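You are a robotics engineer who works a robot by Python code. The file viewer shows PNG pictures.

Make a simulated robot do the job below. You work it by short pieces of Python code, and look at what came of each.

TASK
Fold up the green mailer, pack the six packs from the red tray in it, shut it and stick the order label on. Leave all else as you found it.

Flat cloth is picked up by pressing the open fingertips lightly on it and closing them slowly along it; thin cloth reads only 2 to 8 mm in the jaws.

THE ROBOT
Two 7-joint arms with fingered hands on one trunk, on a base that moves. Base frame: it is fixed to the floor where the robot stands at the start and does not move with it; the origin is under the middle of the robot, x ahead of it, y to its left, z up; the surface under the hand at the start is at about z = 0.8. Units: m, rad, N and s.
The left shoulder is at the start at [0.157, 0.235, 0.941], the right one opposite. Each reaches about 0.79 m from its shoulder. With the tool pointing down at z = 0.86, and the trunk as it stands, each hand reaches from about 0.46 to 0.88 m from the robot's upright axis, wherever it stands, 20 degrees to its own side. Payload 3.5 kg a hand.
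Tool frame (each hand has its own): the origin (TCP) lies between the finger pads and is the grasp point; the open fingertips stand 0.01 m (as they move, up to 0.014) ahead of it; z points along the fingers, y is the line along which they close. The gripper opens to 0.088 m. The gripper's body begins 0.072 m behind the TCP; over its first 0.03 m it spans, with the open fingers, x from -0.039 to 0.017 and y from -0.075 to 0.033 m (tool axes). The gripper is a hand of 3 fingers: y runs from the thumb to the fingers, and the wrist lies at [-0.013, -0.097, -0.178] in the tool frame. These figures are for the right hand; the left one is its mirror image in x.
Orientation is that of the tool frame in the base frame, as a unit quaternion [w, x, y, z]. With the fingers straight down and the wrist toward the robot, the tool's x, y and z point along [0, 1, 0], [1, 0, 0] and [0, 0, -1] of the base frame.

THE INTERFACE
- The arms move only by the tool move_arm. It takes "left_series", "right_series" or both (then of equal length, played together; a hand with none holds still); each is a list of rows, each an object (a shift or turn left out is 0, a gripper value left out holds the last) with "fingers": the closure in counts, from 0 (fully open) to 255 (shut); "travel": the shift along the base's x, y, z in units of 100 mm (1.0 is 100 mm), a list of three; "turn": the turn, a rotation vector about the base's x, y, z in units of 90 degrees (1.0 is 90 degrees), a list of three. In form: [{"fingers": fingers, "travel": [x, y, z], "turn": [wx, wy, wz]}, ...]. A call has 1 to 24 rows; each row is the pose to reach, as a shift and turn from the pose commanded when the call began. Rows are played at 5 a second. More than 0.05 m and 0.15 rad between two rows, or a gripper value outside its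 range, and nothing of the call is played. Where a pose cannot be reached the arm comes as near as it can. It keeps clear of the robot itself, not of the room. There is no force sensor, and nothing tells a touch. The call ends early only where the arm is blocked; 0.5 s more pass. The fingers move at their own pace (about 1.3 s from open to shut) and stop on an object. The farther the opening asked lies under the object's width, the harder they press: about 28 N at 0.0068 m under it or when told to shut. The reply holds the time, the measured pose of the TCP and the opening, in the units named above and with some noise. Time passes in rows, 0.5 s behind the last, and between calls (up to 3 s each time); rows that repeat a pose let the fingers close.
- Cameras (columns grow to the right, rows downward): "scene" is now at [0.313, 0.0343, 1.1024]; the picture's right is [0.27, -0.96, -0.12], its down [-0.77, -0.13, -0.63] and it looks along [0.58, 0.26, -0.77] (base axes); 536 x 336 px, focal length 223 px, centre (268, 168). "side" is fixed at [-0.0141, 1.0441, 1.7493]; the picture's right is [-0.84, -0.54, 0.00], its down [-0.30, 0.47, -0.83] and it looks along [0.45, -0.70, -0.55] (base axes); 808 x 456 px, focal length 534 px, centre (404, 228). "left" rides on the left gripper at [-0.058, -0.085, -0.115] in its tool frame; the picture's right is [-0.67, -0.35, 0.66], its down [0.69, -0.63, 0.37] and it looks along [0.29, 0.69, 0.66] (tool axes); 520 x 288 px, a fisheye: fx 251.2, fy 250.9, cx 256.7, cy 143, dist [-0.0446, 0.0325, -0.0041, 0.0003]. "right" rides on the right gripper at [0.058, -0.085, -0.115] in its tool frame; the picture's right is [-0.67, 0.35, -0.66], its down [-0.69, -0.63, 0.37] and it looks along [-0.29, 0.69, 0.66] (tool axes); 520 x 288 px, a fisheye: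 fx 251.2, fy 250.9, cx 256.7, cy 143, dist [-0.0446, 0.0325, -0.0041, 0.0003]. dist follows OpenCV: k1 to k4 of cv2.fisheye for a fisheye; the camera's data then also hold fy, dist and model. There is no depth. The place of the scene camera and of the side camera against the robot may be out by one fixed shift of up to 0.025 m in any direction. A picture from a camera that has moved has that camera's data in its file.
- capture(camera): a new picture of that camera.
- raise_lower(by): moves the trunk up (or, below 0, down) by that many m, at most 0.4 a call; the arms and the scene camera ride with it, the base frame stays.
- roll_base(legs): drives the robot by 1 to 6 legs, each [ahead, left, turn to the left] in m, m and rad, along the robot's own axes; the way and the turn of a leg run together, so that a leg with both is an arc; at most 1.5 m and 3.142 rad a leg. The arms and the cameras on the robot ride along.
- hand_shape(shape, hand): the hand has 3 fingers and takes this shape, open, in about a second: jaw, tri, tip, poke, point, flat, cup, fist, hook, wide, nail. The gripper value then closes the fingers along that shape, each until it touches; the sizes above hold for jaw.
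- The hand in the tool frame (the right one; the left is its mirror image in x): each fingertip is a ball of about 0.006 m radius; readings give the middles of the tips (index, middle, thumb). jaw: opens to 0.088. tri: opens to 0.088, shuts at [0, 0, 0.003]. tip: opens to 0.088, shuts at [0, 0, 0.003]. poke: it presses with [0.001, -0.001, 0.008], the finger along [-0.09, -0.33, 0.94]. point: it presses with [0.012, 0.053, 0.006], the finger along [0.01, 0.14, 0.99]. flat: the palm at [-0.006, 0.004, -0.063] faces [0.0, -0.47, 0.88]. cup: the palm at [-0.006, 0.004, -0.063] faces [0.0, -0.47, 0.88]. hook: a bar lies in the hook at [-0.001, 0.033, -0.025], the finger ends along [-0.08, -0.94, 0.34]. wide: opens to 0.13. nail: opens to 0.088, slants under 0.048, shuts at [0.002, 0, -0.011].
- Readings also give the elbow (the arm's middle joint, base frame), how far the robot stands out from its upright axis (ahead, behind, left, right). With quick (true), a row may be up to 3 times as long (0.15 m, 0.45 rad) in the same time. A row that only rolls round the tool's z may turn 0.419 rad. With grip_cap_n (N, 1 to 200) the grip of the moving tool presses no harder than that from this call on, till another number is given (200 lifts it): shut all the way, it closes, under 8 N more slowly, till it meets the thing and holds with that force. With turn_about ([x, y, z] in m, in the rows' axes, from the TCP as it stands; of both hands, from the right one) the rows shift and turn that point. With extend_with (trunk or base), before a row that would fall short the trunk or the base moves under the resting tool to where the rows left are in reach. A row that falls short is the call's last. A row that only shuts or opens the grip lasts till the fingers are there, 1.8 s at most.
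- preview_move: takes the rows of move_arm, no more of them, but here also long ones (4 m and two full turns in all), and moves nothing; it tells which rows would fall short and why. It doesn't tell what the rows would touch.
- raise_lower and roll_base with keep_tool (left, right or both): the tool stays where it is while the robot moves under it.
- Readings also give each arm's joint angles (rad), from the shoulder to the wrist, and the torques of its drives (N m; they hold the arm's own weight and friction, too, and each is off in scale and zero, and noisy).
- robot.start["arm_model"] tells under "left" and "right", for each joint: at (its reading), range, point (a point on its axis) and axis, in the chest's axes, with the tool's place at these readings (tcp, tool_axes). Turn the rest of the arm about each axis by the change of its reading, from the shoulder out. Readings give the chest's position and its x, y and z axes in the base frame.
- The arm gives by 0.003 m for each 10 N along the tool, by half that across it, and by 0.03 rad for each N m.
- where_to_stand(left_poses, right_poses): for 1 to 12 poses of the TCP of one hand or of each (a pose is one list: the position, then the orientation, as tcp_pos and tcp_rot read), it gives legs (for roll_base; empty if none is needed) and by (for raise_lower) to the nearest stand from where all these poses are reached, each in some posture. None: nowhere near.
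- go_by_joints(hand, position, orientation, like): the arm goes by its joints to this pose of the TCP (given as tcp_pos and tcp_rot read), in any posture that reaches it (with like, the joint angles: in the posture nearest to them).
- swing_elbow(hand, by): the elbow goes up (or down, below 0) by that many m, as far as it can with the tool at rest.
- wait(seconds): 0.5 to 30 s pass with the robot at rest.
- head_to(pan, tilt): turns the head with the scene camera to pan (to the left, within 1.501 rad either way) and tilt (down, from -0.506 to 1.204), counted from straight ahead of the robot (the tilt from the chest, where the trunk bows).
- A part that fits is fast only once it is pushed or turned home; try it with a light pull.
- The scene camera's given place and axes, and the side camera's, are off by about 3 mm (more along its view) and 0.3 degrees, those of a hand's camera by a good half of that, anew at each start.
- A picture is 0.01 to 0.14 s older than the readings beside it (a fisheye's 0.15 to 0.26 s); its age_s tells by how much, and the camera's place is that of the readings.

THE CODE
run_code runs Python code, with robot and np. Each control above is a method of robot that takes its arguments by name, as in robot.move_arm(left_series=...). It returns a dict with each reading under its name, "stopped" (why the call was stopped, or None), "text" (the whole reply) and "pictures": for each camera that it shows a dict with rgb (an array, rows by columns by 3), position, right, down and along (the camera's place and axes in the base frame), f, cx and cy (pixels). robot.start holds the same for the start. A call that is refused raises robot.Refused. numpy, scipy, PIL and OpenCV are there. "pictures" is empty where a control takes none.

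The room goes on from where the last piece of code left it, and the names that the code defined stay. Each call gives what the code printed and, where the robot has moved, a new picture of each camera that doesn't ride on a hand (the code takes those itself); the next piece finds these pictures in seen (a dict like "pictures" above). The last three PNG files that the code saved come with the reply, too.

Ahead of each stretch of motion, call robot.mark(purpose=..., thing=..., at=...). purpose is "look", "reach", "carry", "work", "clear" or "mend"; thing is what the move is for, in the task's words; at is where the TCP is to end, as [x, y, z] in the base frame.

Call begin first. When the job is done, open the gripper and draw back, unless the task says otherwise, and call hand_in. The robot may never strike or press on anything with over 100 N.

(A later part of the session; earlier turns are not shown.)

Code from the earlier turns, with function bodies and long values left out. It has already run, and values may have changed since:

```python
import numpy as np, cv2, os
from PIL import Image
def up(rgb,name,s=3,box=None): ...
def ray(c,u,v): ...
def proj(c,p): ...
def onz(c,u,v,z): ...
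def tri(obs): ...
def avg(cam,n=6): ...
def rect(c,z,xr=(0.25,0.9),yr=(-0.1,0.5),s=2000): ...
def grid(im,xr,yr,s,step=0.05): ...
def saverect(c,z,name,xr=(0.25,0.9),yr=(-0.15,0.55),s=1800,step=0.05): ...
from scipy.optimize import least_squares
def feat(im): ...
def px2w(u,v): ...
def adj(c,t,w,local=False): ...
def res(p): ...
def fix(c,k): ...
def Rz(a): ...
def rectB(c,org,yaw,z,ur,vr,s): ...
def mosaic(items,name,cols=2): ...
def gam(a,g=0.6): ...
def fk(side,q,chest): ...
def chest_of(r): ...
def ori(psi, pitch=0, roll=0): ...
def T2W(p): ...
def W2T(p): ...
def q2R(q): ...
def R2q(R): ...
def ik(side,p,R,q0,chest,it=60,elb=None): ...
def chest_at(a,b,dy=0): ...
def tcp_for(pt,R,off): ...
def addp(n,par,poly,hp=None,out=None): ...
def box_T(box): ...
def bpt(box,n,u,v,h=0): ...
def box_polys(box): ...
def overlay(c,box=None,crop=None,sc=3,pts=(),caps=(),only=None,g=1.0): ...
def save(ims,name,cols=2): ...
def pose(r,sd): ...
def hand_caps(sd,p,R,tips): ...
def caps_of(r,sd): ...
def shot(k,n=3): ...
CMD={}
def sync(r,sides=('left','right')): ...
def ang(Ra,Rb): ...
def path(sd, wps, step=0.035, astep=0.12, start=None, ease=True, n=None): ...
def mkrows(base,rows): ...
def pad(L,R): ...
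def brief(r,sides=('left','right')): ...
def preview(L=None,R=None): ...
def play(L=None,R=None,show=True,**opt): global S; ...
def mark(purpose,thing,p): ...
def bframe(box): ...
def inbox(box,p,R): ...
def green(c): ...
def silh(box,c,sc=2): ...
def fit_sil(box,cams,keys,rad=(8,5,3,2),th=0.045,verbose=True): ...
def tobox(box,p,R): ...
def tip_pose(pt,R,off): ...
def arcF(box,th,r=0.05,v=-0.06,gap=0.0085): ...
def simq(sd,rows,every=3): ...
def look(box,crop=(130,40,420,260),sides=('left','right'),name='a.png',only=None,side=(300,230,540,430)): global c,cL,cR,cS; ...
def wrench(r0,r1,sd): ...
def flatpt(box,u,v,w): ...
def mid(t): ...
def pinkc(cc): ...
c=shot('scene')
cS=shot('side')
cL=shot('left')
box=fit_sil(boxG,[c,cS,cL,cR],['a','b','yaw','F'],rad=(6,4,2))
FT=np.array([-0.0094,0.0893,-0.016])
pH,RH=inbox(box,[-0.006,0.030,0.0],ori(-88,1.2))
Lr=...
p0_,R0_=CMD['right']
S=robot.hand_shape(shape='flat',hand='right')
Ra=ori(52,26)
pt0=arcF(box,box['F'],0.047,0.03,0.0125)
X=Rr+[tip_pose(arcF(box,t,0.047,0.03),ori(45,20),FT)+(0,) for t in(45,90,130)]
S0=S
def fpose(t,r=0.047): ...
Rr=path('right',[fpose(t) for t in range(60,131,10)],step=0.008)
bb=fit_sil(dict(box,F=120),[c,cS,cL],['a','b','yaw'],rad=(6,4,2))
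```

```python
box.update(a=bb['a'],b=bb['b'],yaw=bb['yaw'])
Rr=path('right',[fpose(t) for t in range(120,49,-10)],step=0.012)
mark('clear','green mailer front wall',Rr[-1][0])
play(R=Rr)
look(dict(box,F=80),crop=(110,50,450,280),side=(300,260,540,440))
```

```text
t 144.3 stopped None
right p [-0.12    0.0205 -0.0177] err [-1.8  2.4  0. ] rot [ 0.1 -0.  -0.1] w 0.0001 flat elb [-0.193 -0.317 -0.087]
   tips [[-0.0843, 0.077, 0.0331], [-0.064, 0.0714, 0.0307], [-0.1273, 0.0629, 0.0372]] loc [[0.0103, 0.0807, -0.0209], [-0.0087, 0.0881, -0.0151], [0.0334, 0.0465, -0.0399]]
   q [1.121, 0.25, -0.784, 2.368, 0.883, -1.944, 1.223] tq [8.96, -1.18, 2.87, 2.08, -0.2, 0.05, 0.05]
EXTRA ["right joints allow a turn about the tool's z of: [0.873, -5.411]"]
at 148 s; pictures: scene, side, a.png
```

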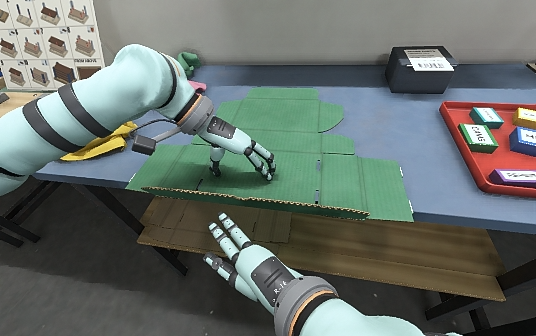

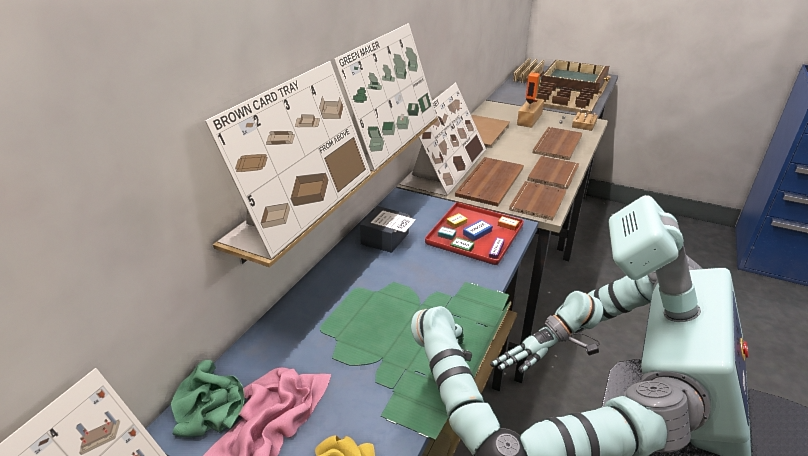

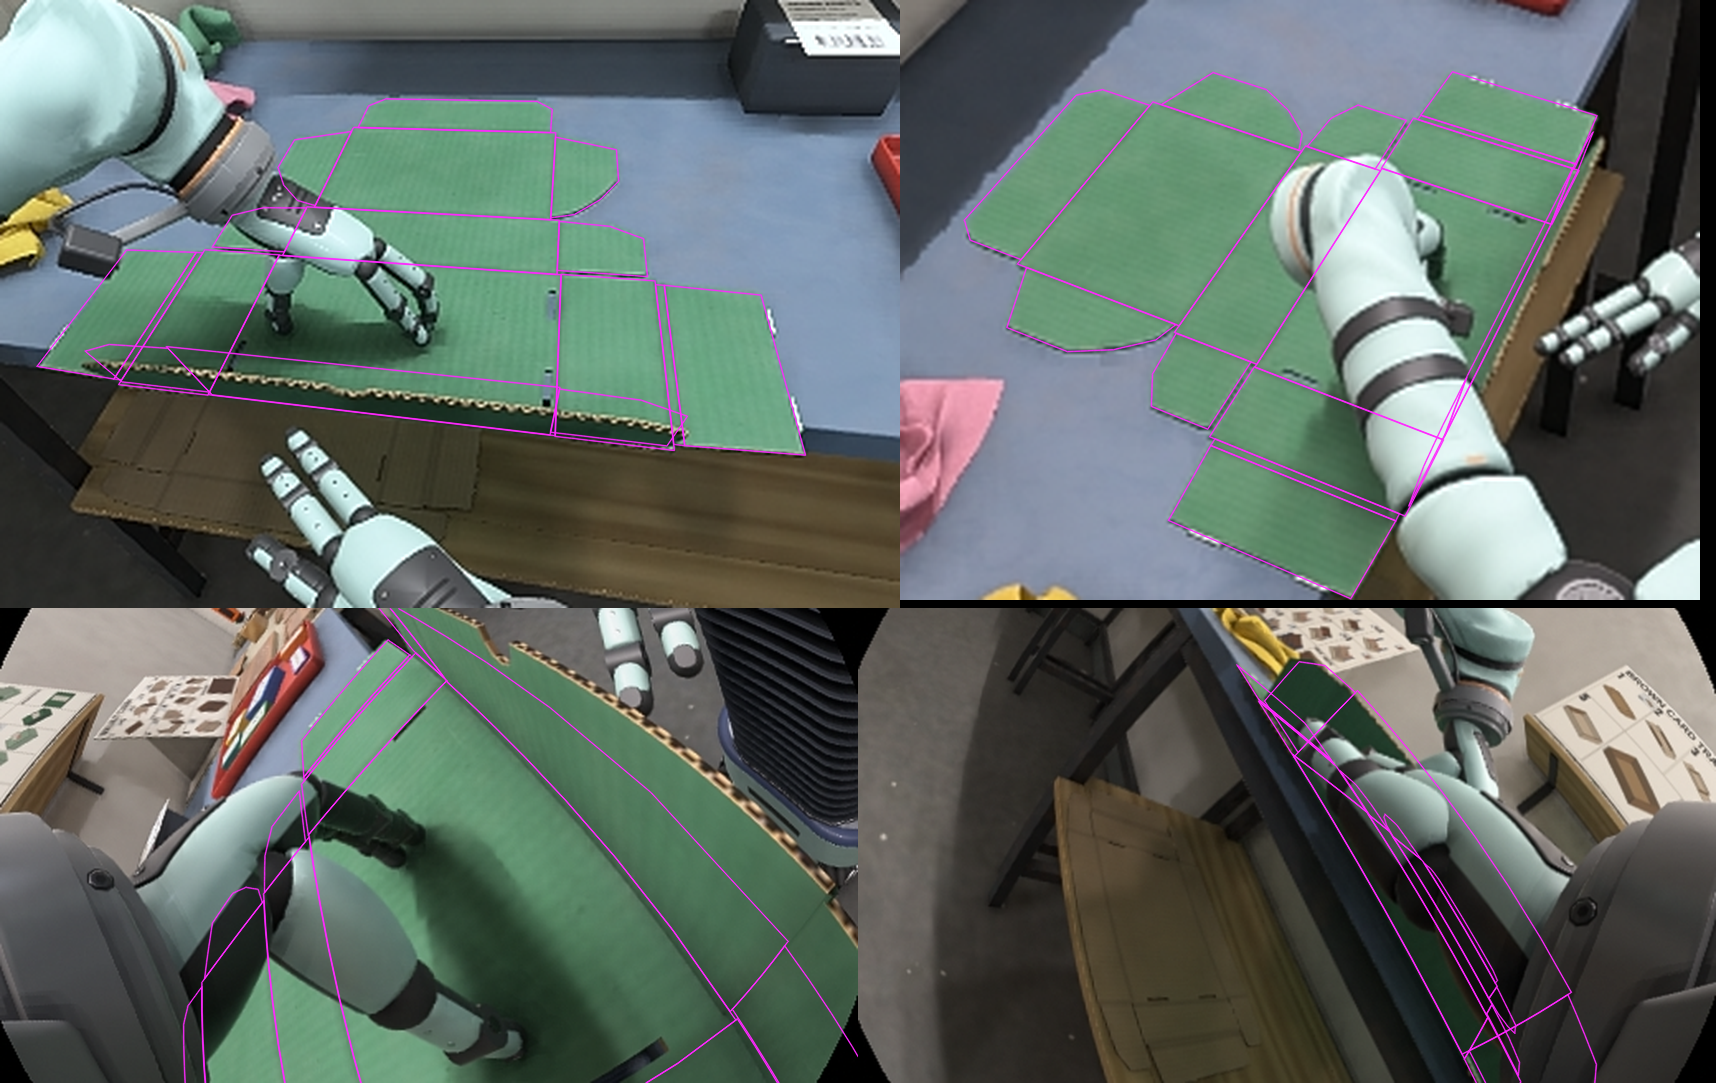

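```python
def fit_px(box,keys,obs):
    # obs: (cam, panel, (u0,v0),(u1,v1) or None, px, py): pixel lies on that model edge / is that point
    scl=np.array([0.001 if k in('a','b','w') else 1. for k in keys])
    def res(p):
        b=dict(box);b.update(zip(keys,p*scl));r=[]
        for cc,n,A,B,x,y in obs:
            if B is None: r+=list(proj(cc,T2W(bpt(b,n,*A)))-[x,y])
            else:
                pa,pb=bpt(b,n,*A),bpt(b,n,*B);nr=np.cross(T2W(pa)-cc['position'],T2W(pb)-cc['position']);r.append(cc['f']*ray(cc,x,y)@nr/np.linalg.norm(nr))
        return np.array(r)
    sol=least_squares(res,np.array([box.get(k,0) for k in keys],float)/scl)
    b=dict(box);b.update({k:float(v) for k,v in zip(keys,sol.x*scl)});print({k:round(b[k],4) for k in keys},'res',np.round(sol.fun,1));return b
box=fit_px(dict(box,F=70),['F'],[(cL,'F',(-.135,-.1),(-.135,.1),560/1.65,(668-608)/1.65),(cL,'F',(-.135,-.1),(-.135,.1),780/1.65,(843-608)/1.65)])
p0_,R0_=CMD['left']
Lr=path('left',[(p0_+[0.002,0,0.014],R0_),(p0_+[0.019,0,0.014],R0_),(p0_+[0.021,0,0.002],R0_)],step=0.007)
mark('reach','green mailer',Lr[-1][0]);play(L=Lr)
Rr=path('right',[fpose(t) for t in list(range(60,151,10))+[152]],step=0.010)
mark('work','green mailer front wall',Rr[-1][0])
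play(R=Rr)
cL=shot('left',1);c=shot('scene',1);cLa=cL
Rr=path('right',[fpose(t) for t in range(140,59,-10)],step=0.014)
mark('clear','green mailer front wall',Rr[-1][0])
play(R=Rr)
cLb=shot('left',1);cb=shot('scene',1)
save([overlay(cLa,dict(box,F=145),None,1.65),overlay(cLb,dict(box,F=88),None,1.65),overlay(c,dict(box,F=145),(110,100,450,260),2.5),overlay(cb,dict(box,F=88),(110,100,450,260),2.5)],'a.png')
```

```text
{'F': 71.5305} res [-1.3  0.9]
t 151.1 stopped None
left p [0.0581 0.0683 0.0108] err [-1.1 -0.4  8.3] rot [-0.4 -0.2  0.3] w 0.0876 jaw elb [-0.16   0.347  0.15 ]
   tips [[0.0549, 0.0188, 0.0103], [0.0688, 0.0189, 0.0086], [0.0567, 0.1187, 0.0085]] loc [[-0.0051, 0.0493, 0.0019], [0.0088, 0.0496, 0.0036], [0.0004, -0.0505, 0.0009]]
   q [1.686, 1.169, -1.0, 1.567, 2.459, -1.449, -0.391] tq [7.63, 3.71, 1.67, 0.13, -0.72, -0.49, -0.06]
EXTRA ["left joints allow a turn about the tool's z of: [0.698, -3.142]"]
t 153.4 stopped None
right p [-0.0556  0.0211 -0.008 ] err [-2.9  0.3  2.3] rot [ 0.  -0.7  0.2] w 0.0001 flat elb [-0.166 -0.298 -0.062]
   tips [[-0.0113, 0.0772, 0.0361], [0.0089, 0.0711, 0.0416], [-0.0551, 0.068, 0.0437]] loc [[0.0103, 0.0807, -0.0209], [-0.008, 0.0924, -0.0229], [0.0334, 0.0465, -0.0399]]
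   q [1.243, 0.218, -0.665, 2.15, 1.002, -2.004, 1.223] tq [9.18, 1.3, 3.85, 0.65, -0.77, -0.43, 0.23]
EXTRA ["right joints allow a turn about the tool's z of: [0.873, -5.236]"]
t 156.3 stopped None
right p [-0.1154  0.0191 -0.0096] err [-2.1  0.8  1.4] rot [ 0.  -0.2 -0.2] w 0.0001 flat elb [-0.188 -0.307 -0.087]
   tips [[-0.0788, 0.0756, 0.0406], [-0.0573, 0.0703, 0.0395], [-0.122, 0.062, 0.045]] loc [[0.0103, 0.0807, -0.0209], [-0.0093, 0.0898, -0.0159], [0.0334, 0.0465, -0.0399]]
   q [1.143, 0.229, -0.756, 2.358, 0.923, -1.995, 1.241] tq [8.35, -0.17, 2.68, 2.09, -0.29, 0.17, 0.01]
EXTRA ["right joints allow a turn about the tool's z of: [0.698, -5.411]"]
at 157 s; pictures: scene, side, a.png
```

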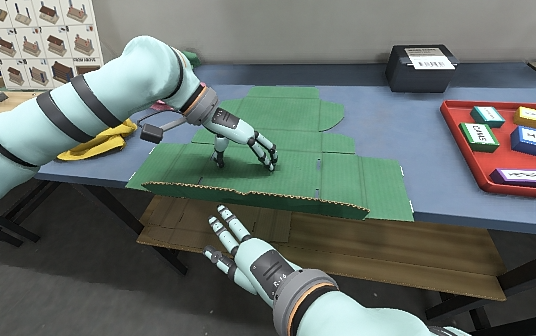

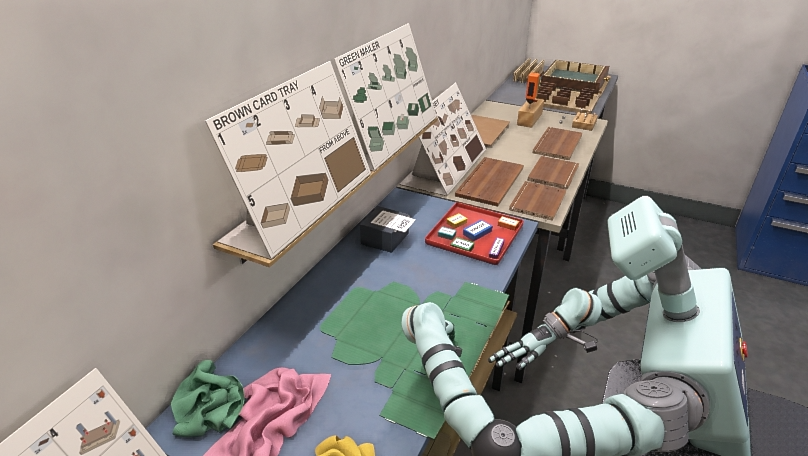

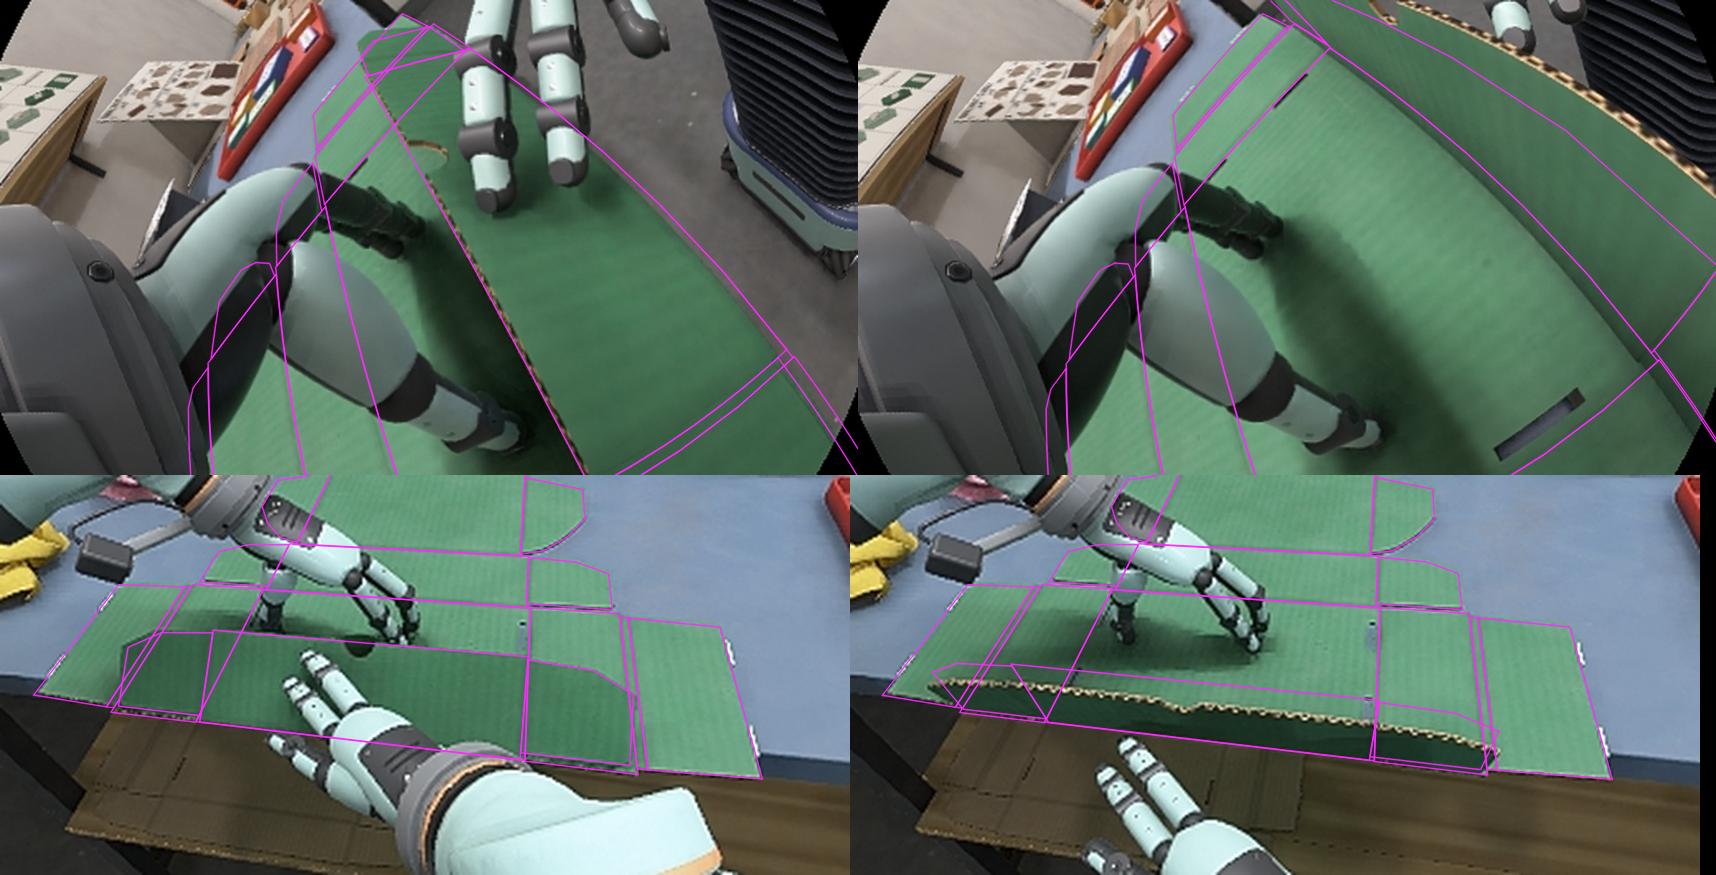

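```python
c=shot('scene',2);cL=shot('left',2);cR=shot('right',2);cS=shot('side',2)
box=fit_sil(dict(box,F=77),[c,cS,cL],['a','b','yaw'],rad=(4,2))
box=fit_px(dict(box,F=77),['F'],[(cLb,'F',(-.135,-.1),(-.135,.1),(1560-858)/1.65,76/1.65),(cLb,'F',(-.135,-.1),(-.135,.1),(1700-858)/1.65,186/1.65)])
bb=fit_px(dict(box,F=140),['F'],[(cLa,'F',(-.135,-.1),(-.135,.1),465/1.65,245/1.65),(cLa,'F',(-.135,-.1),(-.135,.1),570/1.65,430/1.65)])
save([overlay(c,box,(110,150,420,250),5),overlay(cL,box,(200,0,520,200),2.6),overlay(cR,box,(150,0,420,200),2.6)],'a.png',1)
im=Image.open('a.png');o=Image.new('RGB',(1550,1020));o.paste(im.crop((0,0,1550,1020)),(0,0));o.paste(im.crop((0,1020,702,1540)),(840,500));o.save('a.png')
```

```text
{'a': 0.0452, 'b': 0.0382, 'yaw': -0.3545} 559 med 0.38
{'F': 80.2748} res [-2.3  1.9]
{'F': 139.246} res [ 1.2 -0.9]
at 162 s; pictures: a.png
```

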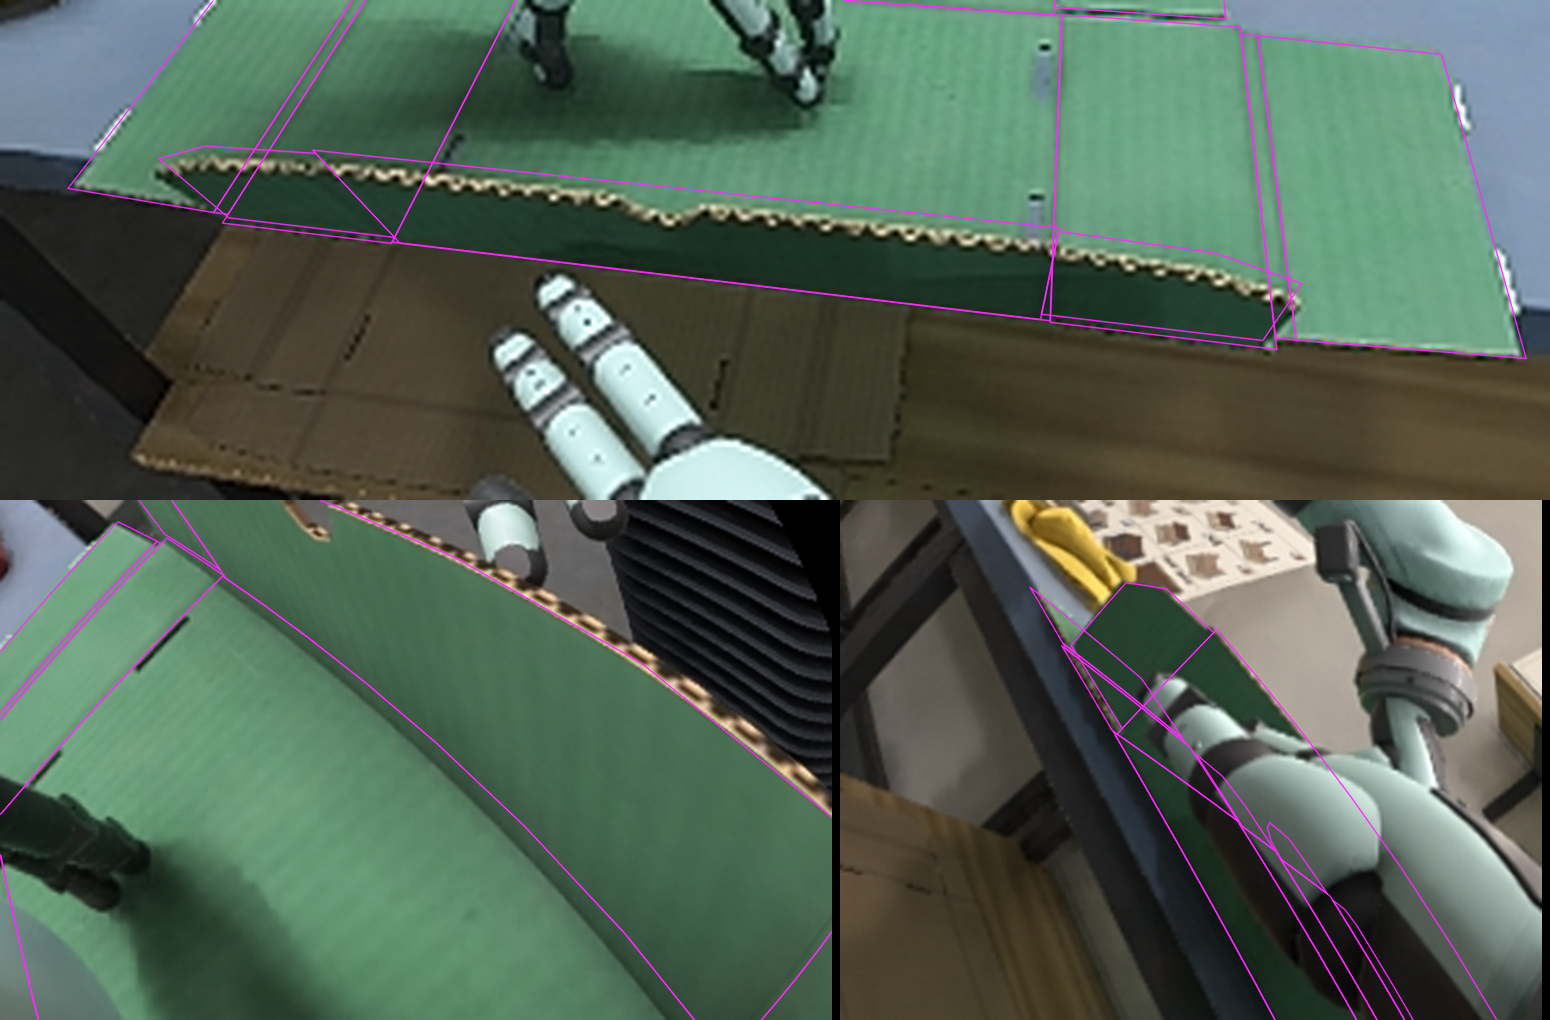

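```python
Rr=path('right',[fpose(t) for t in list(range(70,161,10))+[165]],step=0.012)
mark('work','green mailer front wall',Rr[-1][0])
play(R=Rr)
S=robot.wait(seconds=3.0)
cLa=shot('left',1);ca=shot('scene',1)
Rr=path('right',[fpose(t) for t in range(150,59,-10)],step=0.016)
mark('clear','green mailer front wall',Rr[-1][0])
play(R=Rr)
cLb=shot('left',1);cb=shot('scene',1)
save([overlay(cLa,dict(box,F=152),None,1.65),overlay(cLb,dict(box,F=88),None,1.65),overlay(ca,dict(box,F=152),(190,150,360,230),5),overlay(cb,dict(box,F=88),(190,150,360,230),5)],'a.png')
```

```text
t 164.3 stopped None
right p [-0.0499  0.0205 -0.0127] err [-2.3 -0.4  5.7] rot [ 0.9 -1.5  0.5] w 0.0001 flat elb [-0.168 -0.299 -0.064]
   tips [[-0.0052, 0.0759, 0.0318], [0.0134, 0.0718, 0.036], [-0.0491, 0.067, 0.0393]] loc [[0.0103, 0.0807, -0.0209], [-0.0053, 0.0923, -0.0215], [0.0334, 0.0465, -0.0399]]
   q [1.234, 0.222, -0.667, 2.133, 0.974, -1.97, 1.201] tq [7.59, 3.1, 3.3, -2.04, -1.01, -0.94, 0.31]
EXTRA ["right joints allow a turn about the tool's z of: [0.873, -5.236]"]
t 170.2 stopped None
right p [-0.113   0.0184 -0.0088] err [-0.3  0.5  2.2] rot [-0.3 -0.  -0.3] w 0.0001 flat elb [-0.186 -0.307 -0.085]
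   tips [[-0.0762, 0.0751, 0.041], [-0.0555, 0.0695, 0.0399], [-0.1194, 0.0617, 0.0456]] loc [[0.0103, 0.0807, -0.0209], [-0.0089, 0.0892, -0.0161], [0.0334, 0.0465, -0.0399]]
   q [1.145, 0.223, -0.747, 2.354, 0.939, -2.011, 1.241] tq [9.23, -1.18, 3.01, 1.88, -0.17, 0.08, 0.08]
EXTRA ["right joints allow a turn about the tool's z of: [0.698, -5.411]"]
at 171 s; pictures: scene, side, a.png
```

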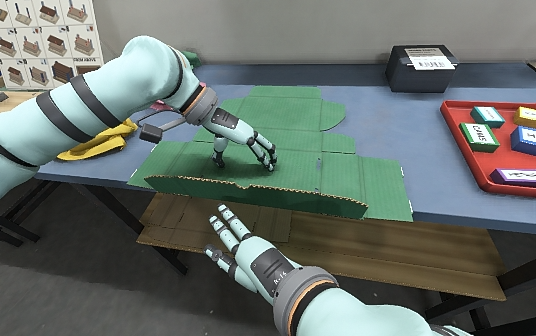

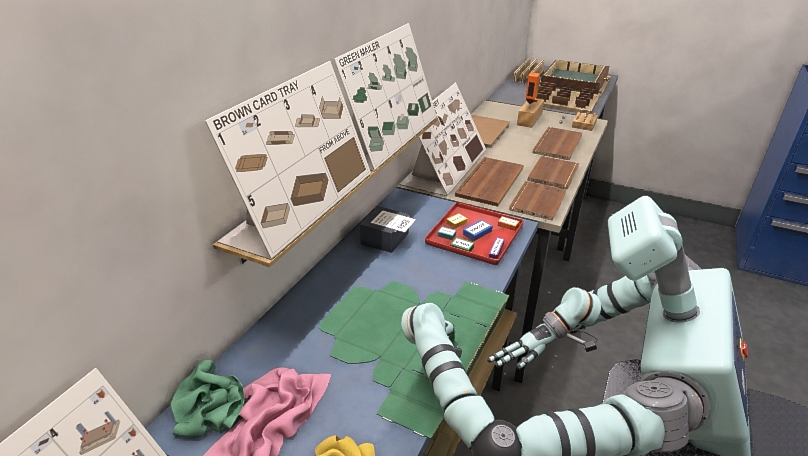

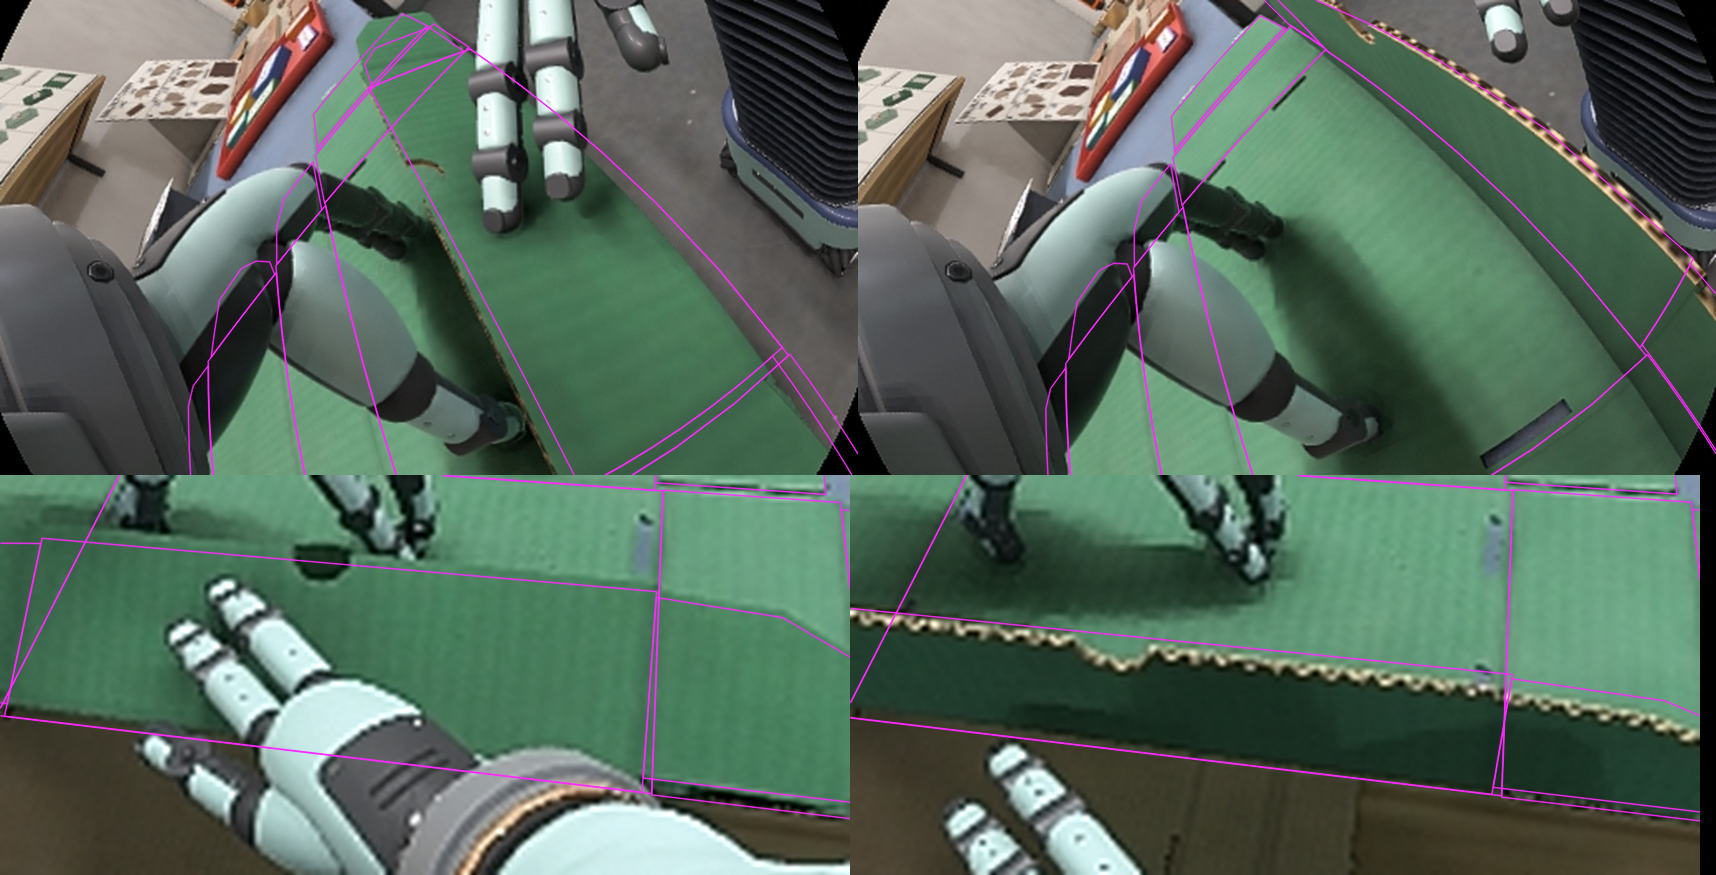

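```python
c=shot('scene',2);cS=shot('side',2)
box=fit_sil(dict(box,F=83),[c,cS],['a','b','yaw'],rad=(4,2))
box=fit_px(box,['F'],[(cb,'F',(-.135,-.1,-.001),(-.135,.1,-.001),190+(1000-850)/5,150+(634-475)/5),(cb,'F',(-.135,-.1,-.001),(-.135,.1,-.001),190+(1400-850)/5,150+(680-475)/5)])
LT=np.array([0,-0.0497,0.0005]);LM=np.array([0.009,0.0498,0.003])
FTh=np.array([0.0334,0.0465,-0.0399])
thP=bpt(box,'floor',-0.0615,0.008);Rh=Rz(np.radians(box['yaw']))@ori(-56,1.2)
def lhold(wt,pitch=1.2):
    R=Rz(np.radians(box['yaw']))@ori(-56,pitch);return tip_pose([thP[0],thP[1],wt],R,LT)
pHv,_=lhold(0.022)
p0_,R0_=CMD['left']
Lr=path('left',[(p0_+[0,0,0.02],R0_,0,0.012),(pHv,Rh)],step=0.015,astep=0.09)
Rb0=ori(96,21)
pre=np.array([0.085,-0.185,0.06])
Rr=path('right',[tip_pose([-0.07,0.04,0.085],ori(58,14),FT),tip_pose([-0.02,-0.08,0.115],ori(75,10),FT),tip_pose(pre,ori(92,18),FTh)],step=0.035)
preview(L=Lr,R=Rr);simq('right',Rr)
print(np.round(tobox(box,pHv+Rh@LM,Rh)[0],4))
```

```text
{'a': 0.0477, 'b': 0.0395, 'yaw': -1.4186} 420 med 0.37
{'F': 83.2492} res [-0.1  0.1]
PREVIEW 14 every row is in reach
left fingertips at the last pose, as now bent (base frame): [[0.397, 0.136, 0.825], [0.408, 0.145, 0.824], [0.339, 0.214, 0.825]]
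right fingertips at the last pose, as now bent (base frame): [[0.479, 0.038, 0.854], [0.497, 0.05, 0.851], [0.461, -0.004, 0.861]]
0 [-0.116  0.011  0.002] 0.0 [ 1.23  0.31 -0.74  2.36  1.06 -1.99  1.31] [[-0.165, -0.323, -0.061], [-0.206, -0.115, 0.133]]
3 [-0.116 -0.056  0.061] 0.0 [ 1.51  0.73 -0.6   2.38  1.66 -1.76  1.2 ] [[-0.122, -0.417, 0.056], [-0.168, -0.181, 0.213]]
6 [-0.062 -0.15   0.083] 0.0 [ 1.37  0.98 -0.34  2.16  2.09 -1.67  0.57] [[-0.161, -0.492, 0.067], [-0.087, -0.276, 0.24]]
9 [ 0.01  -0.194  0.068] 0.0 [ 1.32  0.92 -0.26  1.8   2.28 -1.76  0.11] [[-0.164, -0.487, 0.047], [0.005, -0.33, 0.219]]
12 [ 0.106 -0.215  0.017] 0.0 [ 1.42  0.72 -0.24  1.2   2.35 -1.98 -0.34] [[-0.132, -0.429, 0.039], [0.121, -0.361, 0.157]]
13 [ 0.119 -0.216  0.008] 0.0 [ 1.45  0.67 -0.21  1.08  2.33 -2.03 -0.39] [[-0.125, -0.413, 0.041], [0.137, -0.362, 0.147]]
[ 0.0016 -0.0695  0.0202]
at 177 s; pictures: scene, side
```

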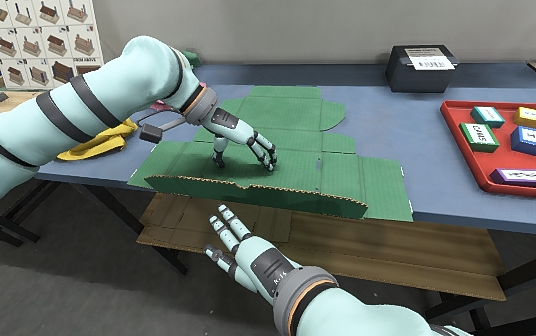

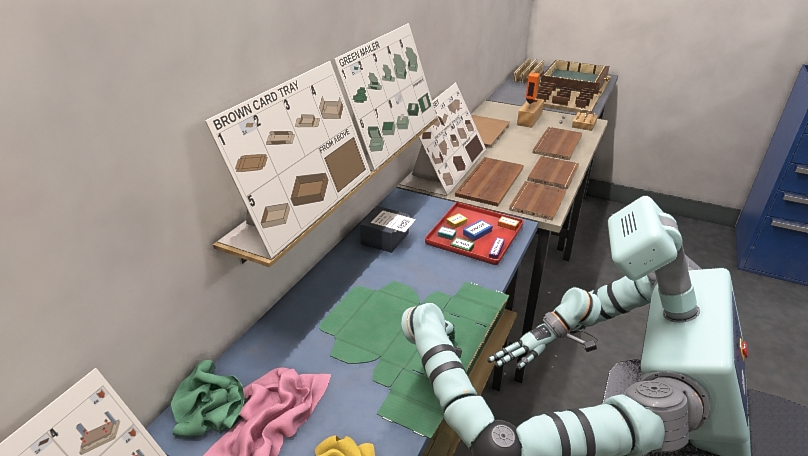

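```python
Lr=[(*CMD['left'],0)]*5+Lr
mark('reach','green mailer back wall',Rr[-1][0]+[0.08,0,0])
play(L=Lr,R=Rr)
S=robot.swing_elbow(hand='right',by=0.11);brief(S,['right'])
S=robot.roll_base(legs=[[0.08,0,0]],keep_tool='left');sync(S);brief(S);print(W2T([*S['robot x, y, heading'][:2],0.8]))
look(box,crop=(60,60,480,336),side=(300,200,560,440))
box=fit_sil(box,[c,cS,cL,cR],['a','b','yaw'],rad=(6,4,2))
```

```text
t 181.0 stopped None
left p [0.0117 0.0066 0.0262] err [-1.5 -0.6  2.7] rot [-0.2 -0.2  0.2] w 0.0822 jaw elb [-0.167  0.353  0.188]
   tips [[0.0342, -0.0376, 0.0256], [0.0465, -0.0304, 0.0233], [-0.0153, 0.0487, 0.0232]] loc [[-0.0051, 0.0493, 0.0019], [0.0092, 0.0498, 0.0042], [0.0001, -0.0501, 0.0017]]
   q [1.84, 1.244, -1.154, 2.012, 1.88, -1.136, 0.555] tq [11.61, 3.29, 5.51, -0.76, -0.02, 0.29, 0.06]
right p [ 0.1163 -0.2163  0.0096] err [-3.2 -0.6  1.9] rot [ 0.2  0.  -0.1] w 0.0001 flat elb [-0.122 -0.366  0.017]
   tips [[0.1037, -0.1466, 0.0547], [0.1226, -0.1364, 0.0528], [0.0819, -0.1857, 0.0621]] loc [[0.0103, 0.0807, -0.0209], [-0.0089, 0.0892, -0.0161], [0.0334, 0.0465, -0.0399]]
   q [1.424, 0.445, 0.182, 1.138, 2.213, -2.429, -0.133] tq [14.06, 5.46, 0.68, 3.87, 0.42, 0.48, 0.13]
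EXTRA ["left joints allow a turn about the tool's z of: [1.396, -2.443]", "right joints allow a turn about the tool's z of: [2.094, -0.698]"]
t 182.7 stopped None
right p [ 0.1169 -0.2156  0.0093] err [-2.6  0.1  1.6] rot [ 0.2  0.  -0.1] w 0.0001 flat elb [-0.138 -0.473  0.128]
   tips [[0.1043, -0.1458, 0.0544], [0.1232, -0.1356, 0.0525], [0.0825, -0.185, 0.0618]] loc [[0.0103, 0.0807, -0.0209], [-0.0089, 0.0892, -0.0161], [0.0334, 0.0465, -0.0399]]
   q [1.672, 1.018, -0.998, 1.159, 2.765, -1.494, -0.778] tq [13.43, 6.15, 5.15, 0.78, 0.41, 0.16, 0.11]
t 185.3 stopped None
left p [0.014  0.0062 0.0254] err [0. 0. 0.] rot [0. 0. 0.] w 0.0822 jaw elb [-0.11   0.378  0.199]
   tips [[0.0365, -0.038, 0.0247], [0.0488, -0.0307, 0.0224], [-0.013, 0.0483, 0.0225]] loc [[-0.0051, 0.0493, 0.0019], [0.0092, 0.0498, 0.0042], [0.0001, -0.0501, 0.0017]]
   q [1.848, 1.36, -1.14, 2.33, 1.785, -1.134, 0.817] tq [10.47, 2.81, 4.97, -0.92, -0.07, 0.23, 0.08]
right p [ 0.1958 -0.2156  0.0095] err [0. 0. 0.] rot [0. 0. 0.] w 0.0001 flat elb [-0.055 -0.472  0.126]
   tips [[0.1832, -0.1459, 0.0546], [0.202, -0.1357, 0.0527], [0.1614, -0.1851, 0.062]] loc [[0.0103, 0.0807, -0.0209], [-0.0089, 0.0892, -0.0161], [0.0334, 0.0465, -0.0399]]
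   q [1.67, 1.016, -0.995, 1.157, 2.765, -1.496, -0.778] tq [14.25, 6.18, 5.13, 0.74, 0.43, 0.25, 0.12]
[-0.4686 -0.0803  0.    ]
{'a': 0.0475, 'b': 0.0389, 'yaw': -1.1964} 542 med 0.41
at 185 s; pictures: scene, side, a.png
```

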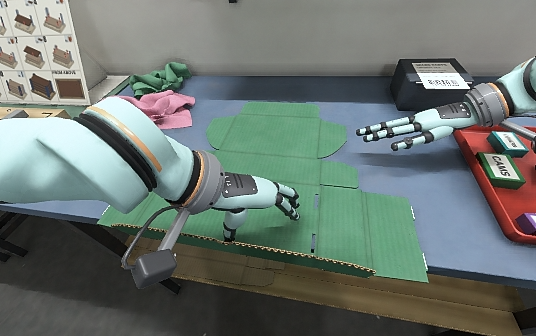

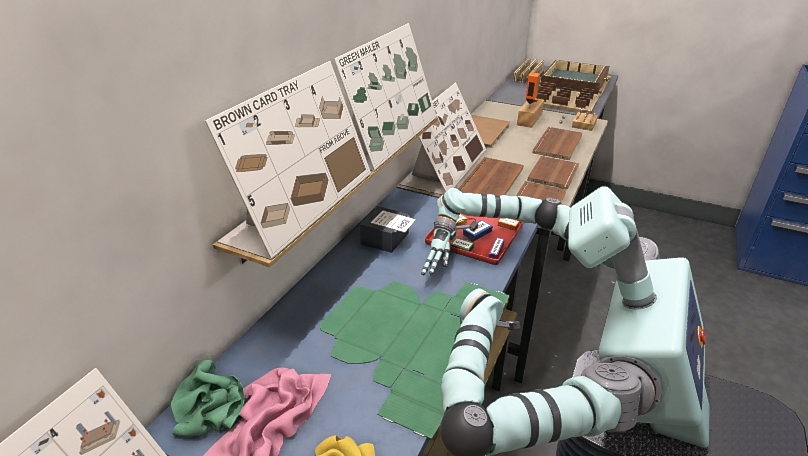

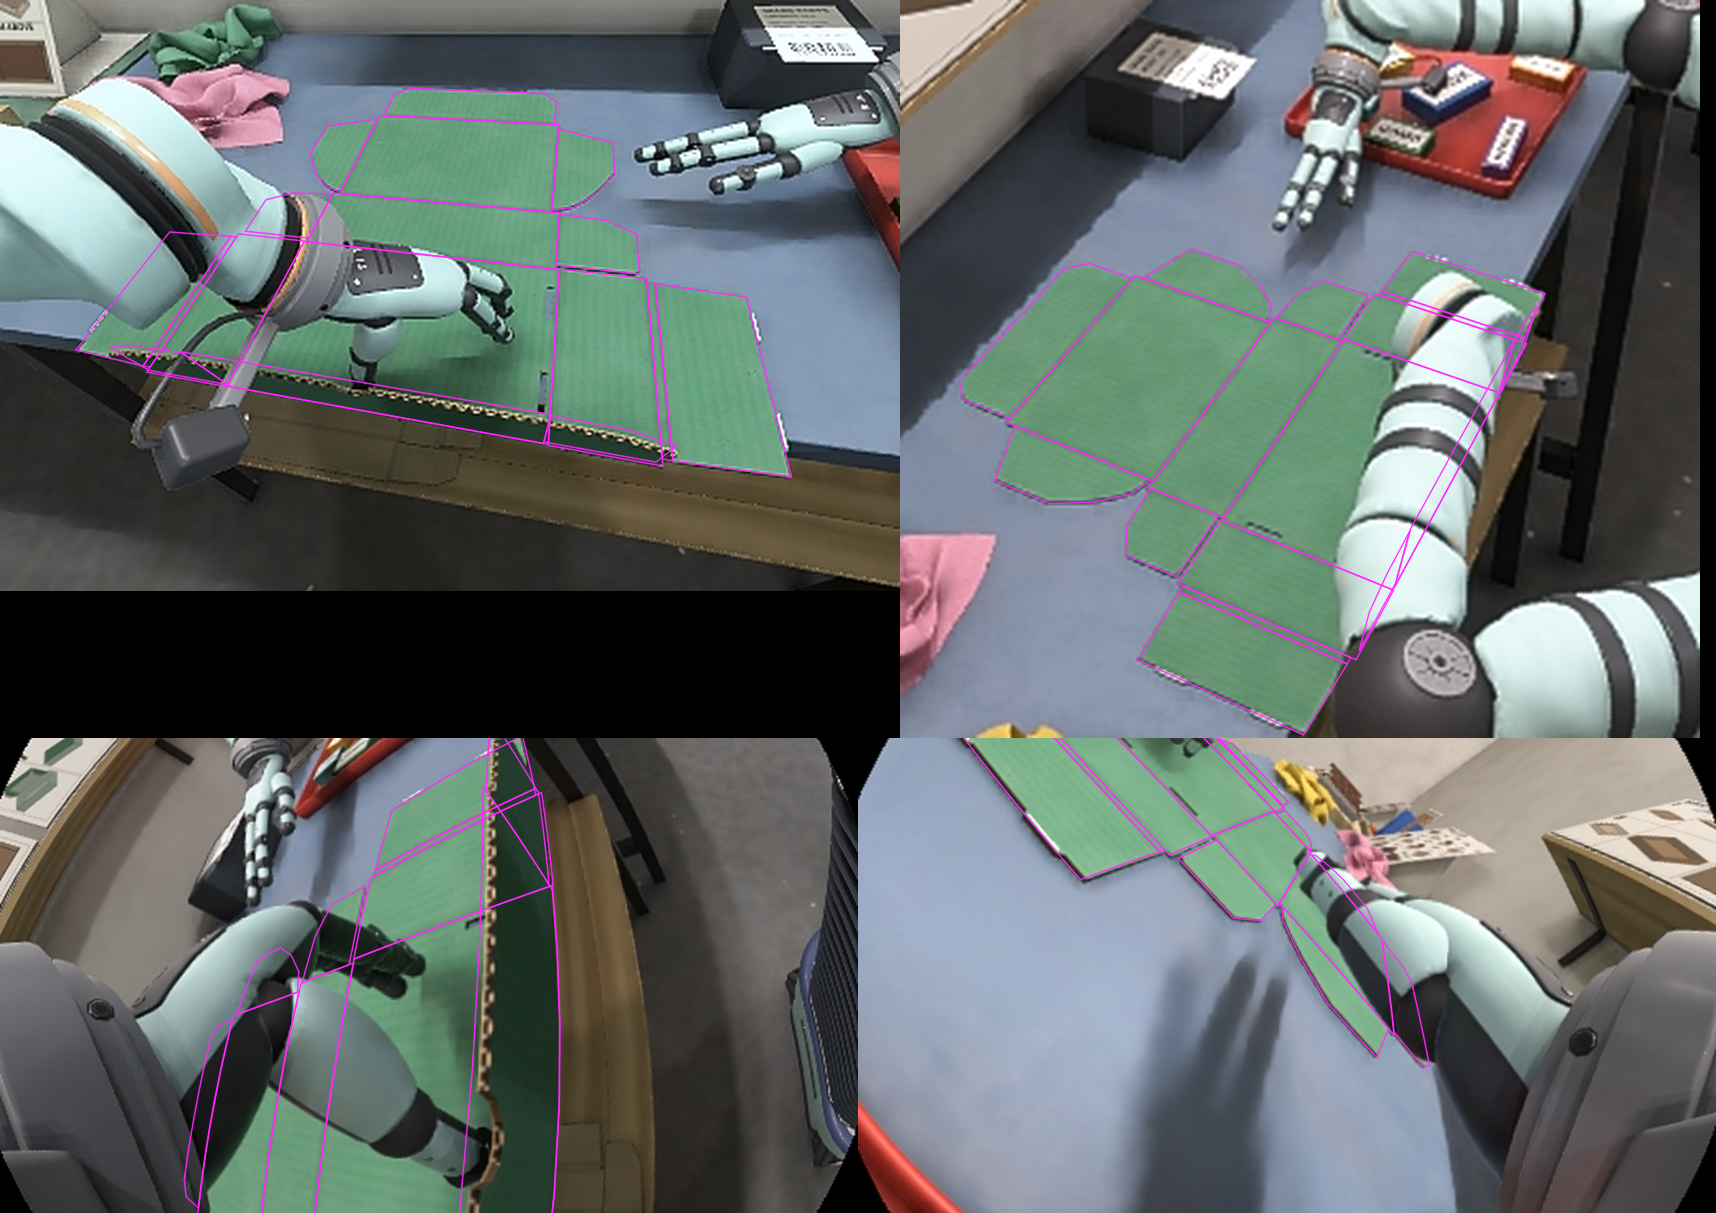

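```python
thP=bpt(box,'floor',-0.062,0.008);print(thP)
Lr=path('left',[lhold(0.010,6),lhold(0.0015,14)+(0,0.0025)],step=0.005,astep=0.04)
preview(L=Lr)
mark('work','green mailer back wall',Lr[-1][0])
play(L=Lr)
look(dict(box,tilt=15,B=-7,lid=-4),crop=(60,40,480,336),side=(300,200,560,440))
```

```text
[-0.0143  0.0482  0.0014]
PREVIEW 7 every row is in reach
left fingertips at the last pose, as now bent (base frame): [[0.395, 0.138, 0.824], [0.406, 0.146, 0.822], [0.337, 0.216, 0.801]]
t 187.1 stopped None
left p [0.0091 0.0079 0.0168] err [-2.7  0.1  2.8] rot [ 0.5  0.2 -0.1] w 0.082 jaw elb [-0.143  0.404  0.177]
   tips [[0.0309, -0.0356, 0.0264], [0.0435, -0.0287, 0.0243], [-0.0181, 0.0497, 0.0033]] loc [[-0.0051, 0.0493, 0.0019], [0.0092, 0.0498, 0.0042], [-0.0003, -0.0516, 0.0015]]
   q [1.644, 1.471, -1.061, 2.44, 1.475, -0.848, 0.799] tq [6.77, 3.95, 2.6, -0.5, 0.03, -0.16, -0.01]
EXTRA ["left joints allow a turn about the tool's z of: [1.92, -0.349]"]
at 191 s; pictures: scene, side, a.png
```

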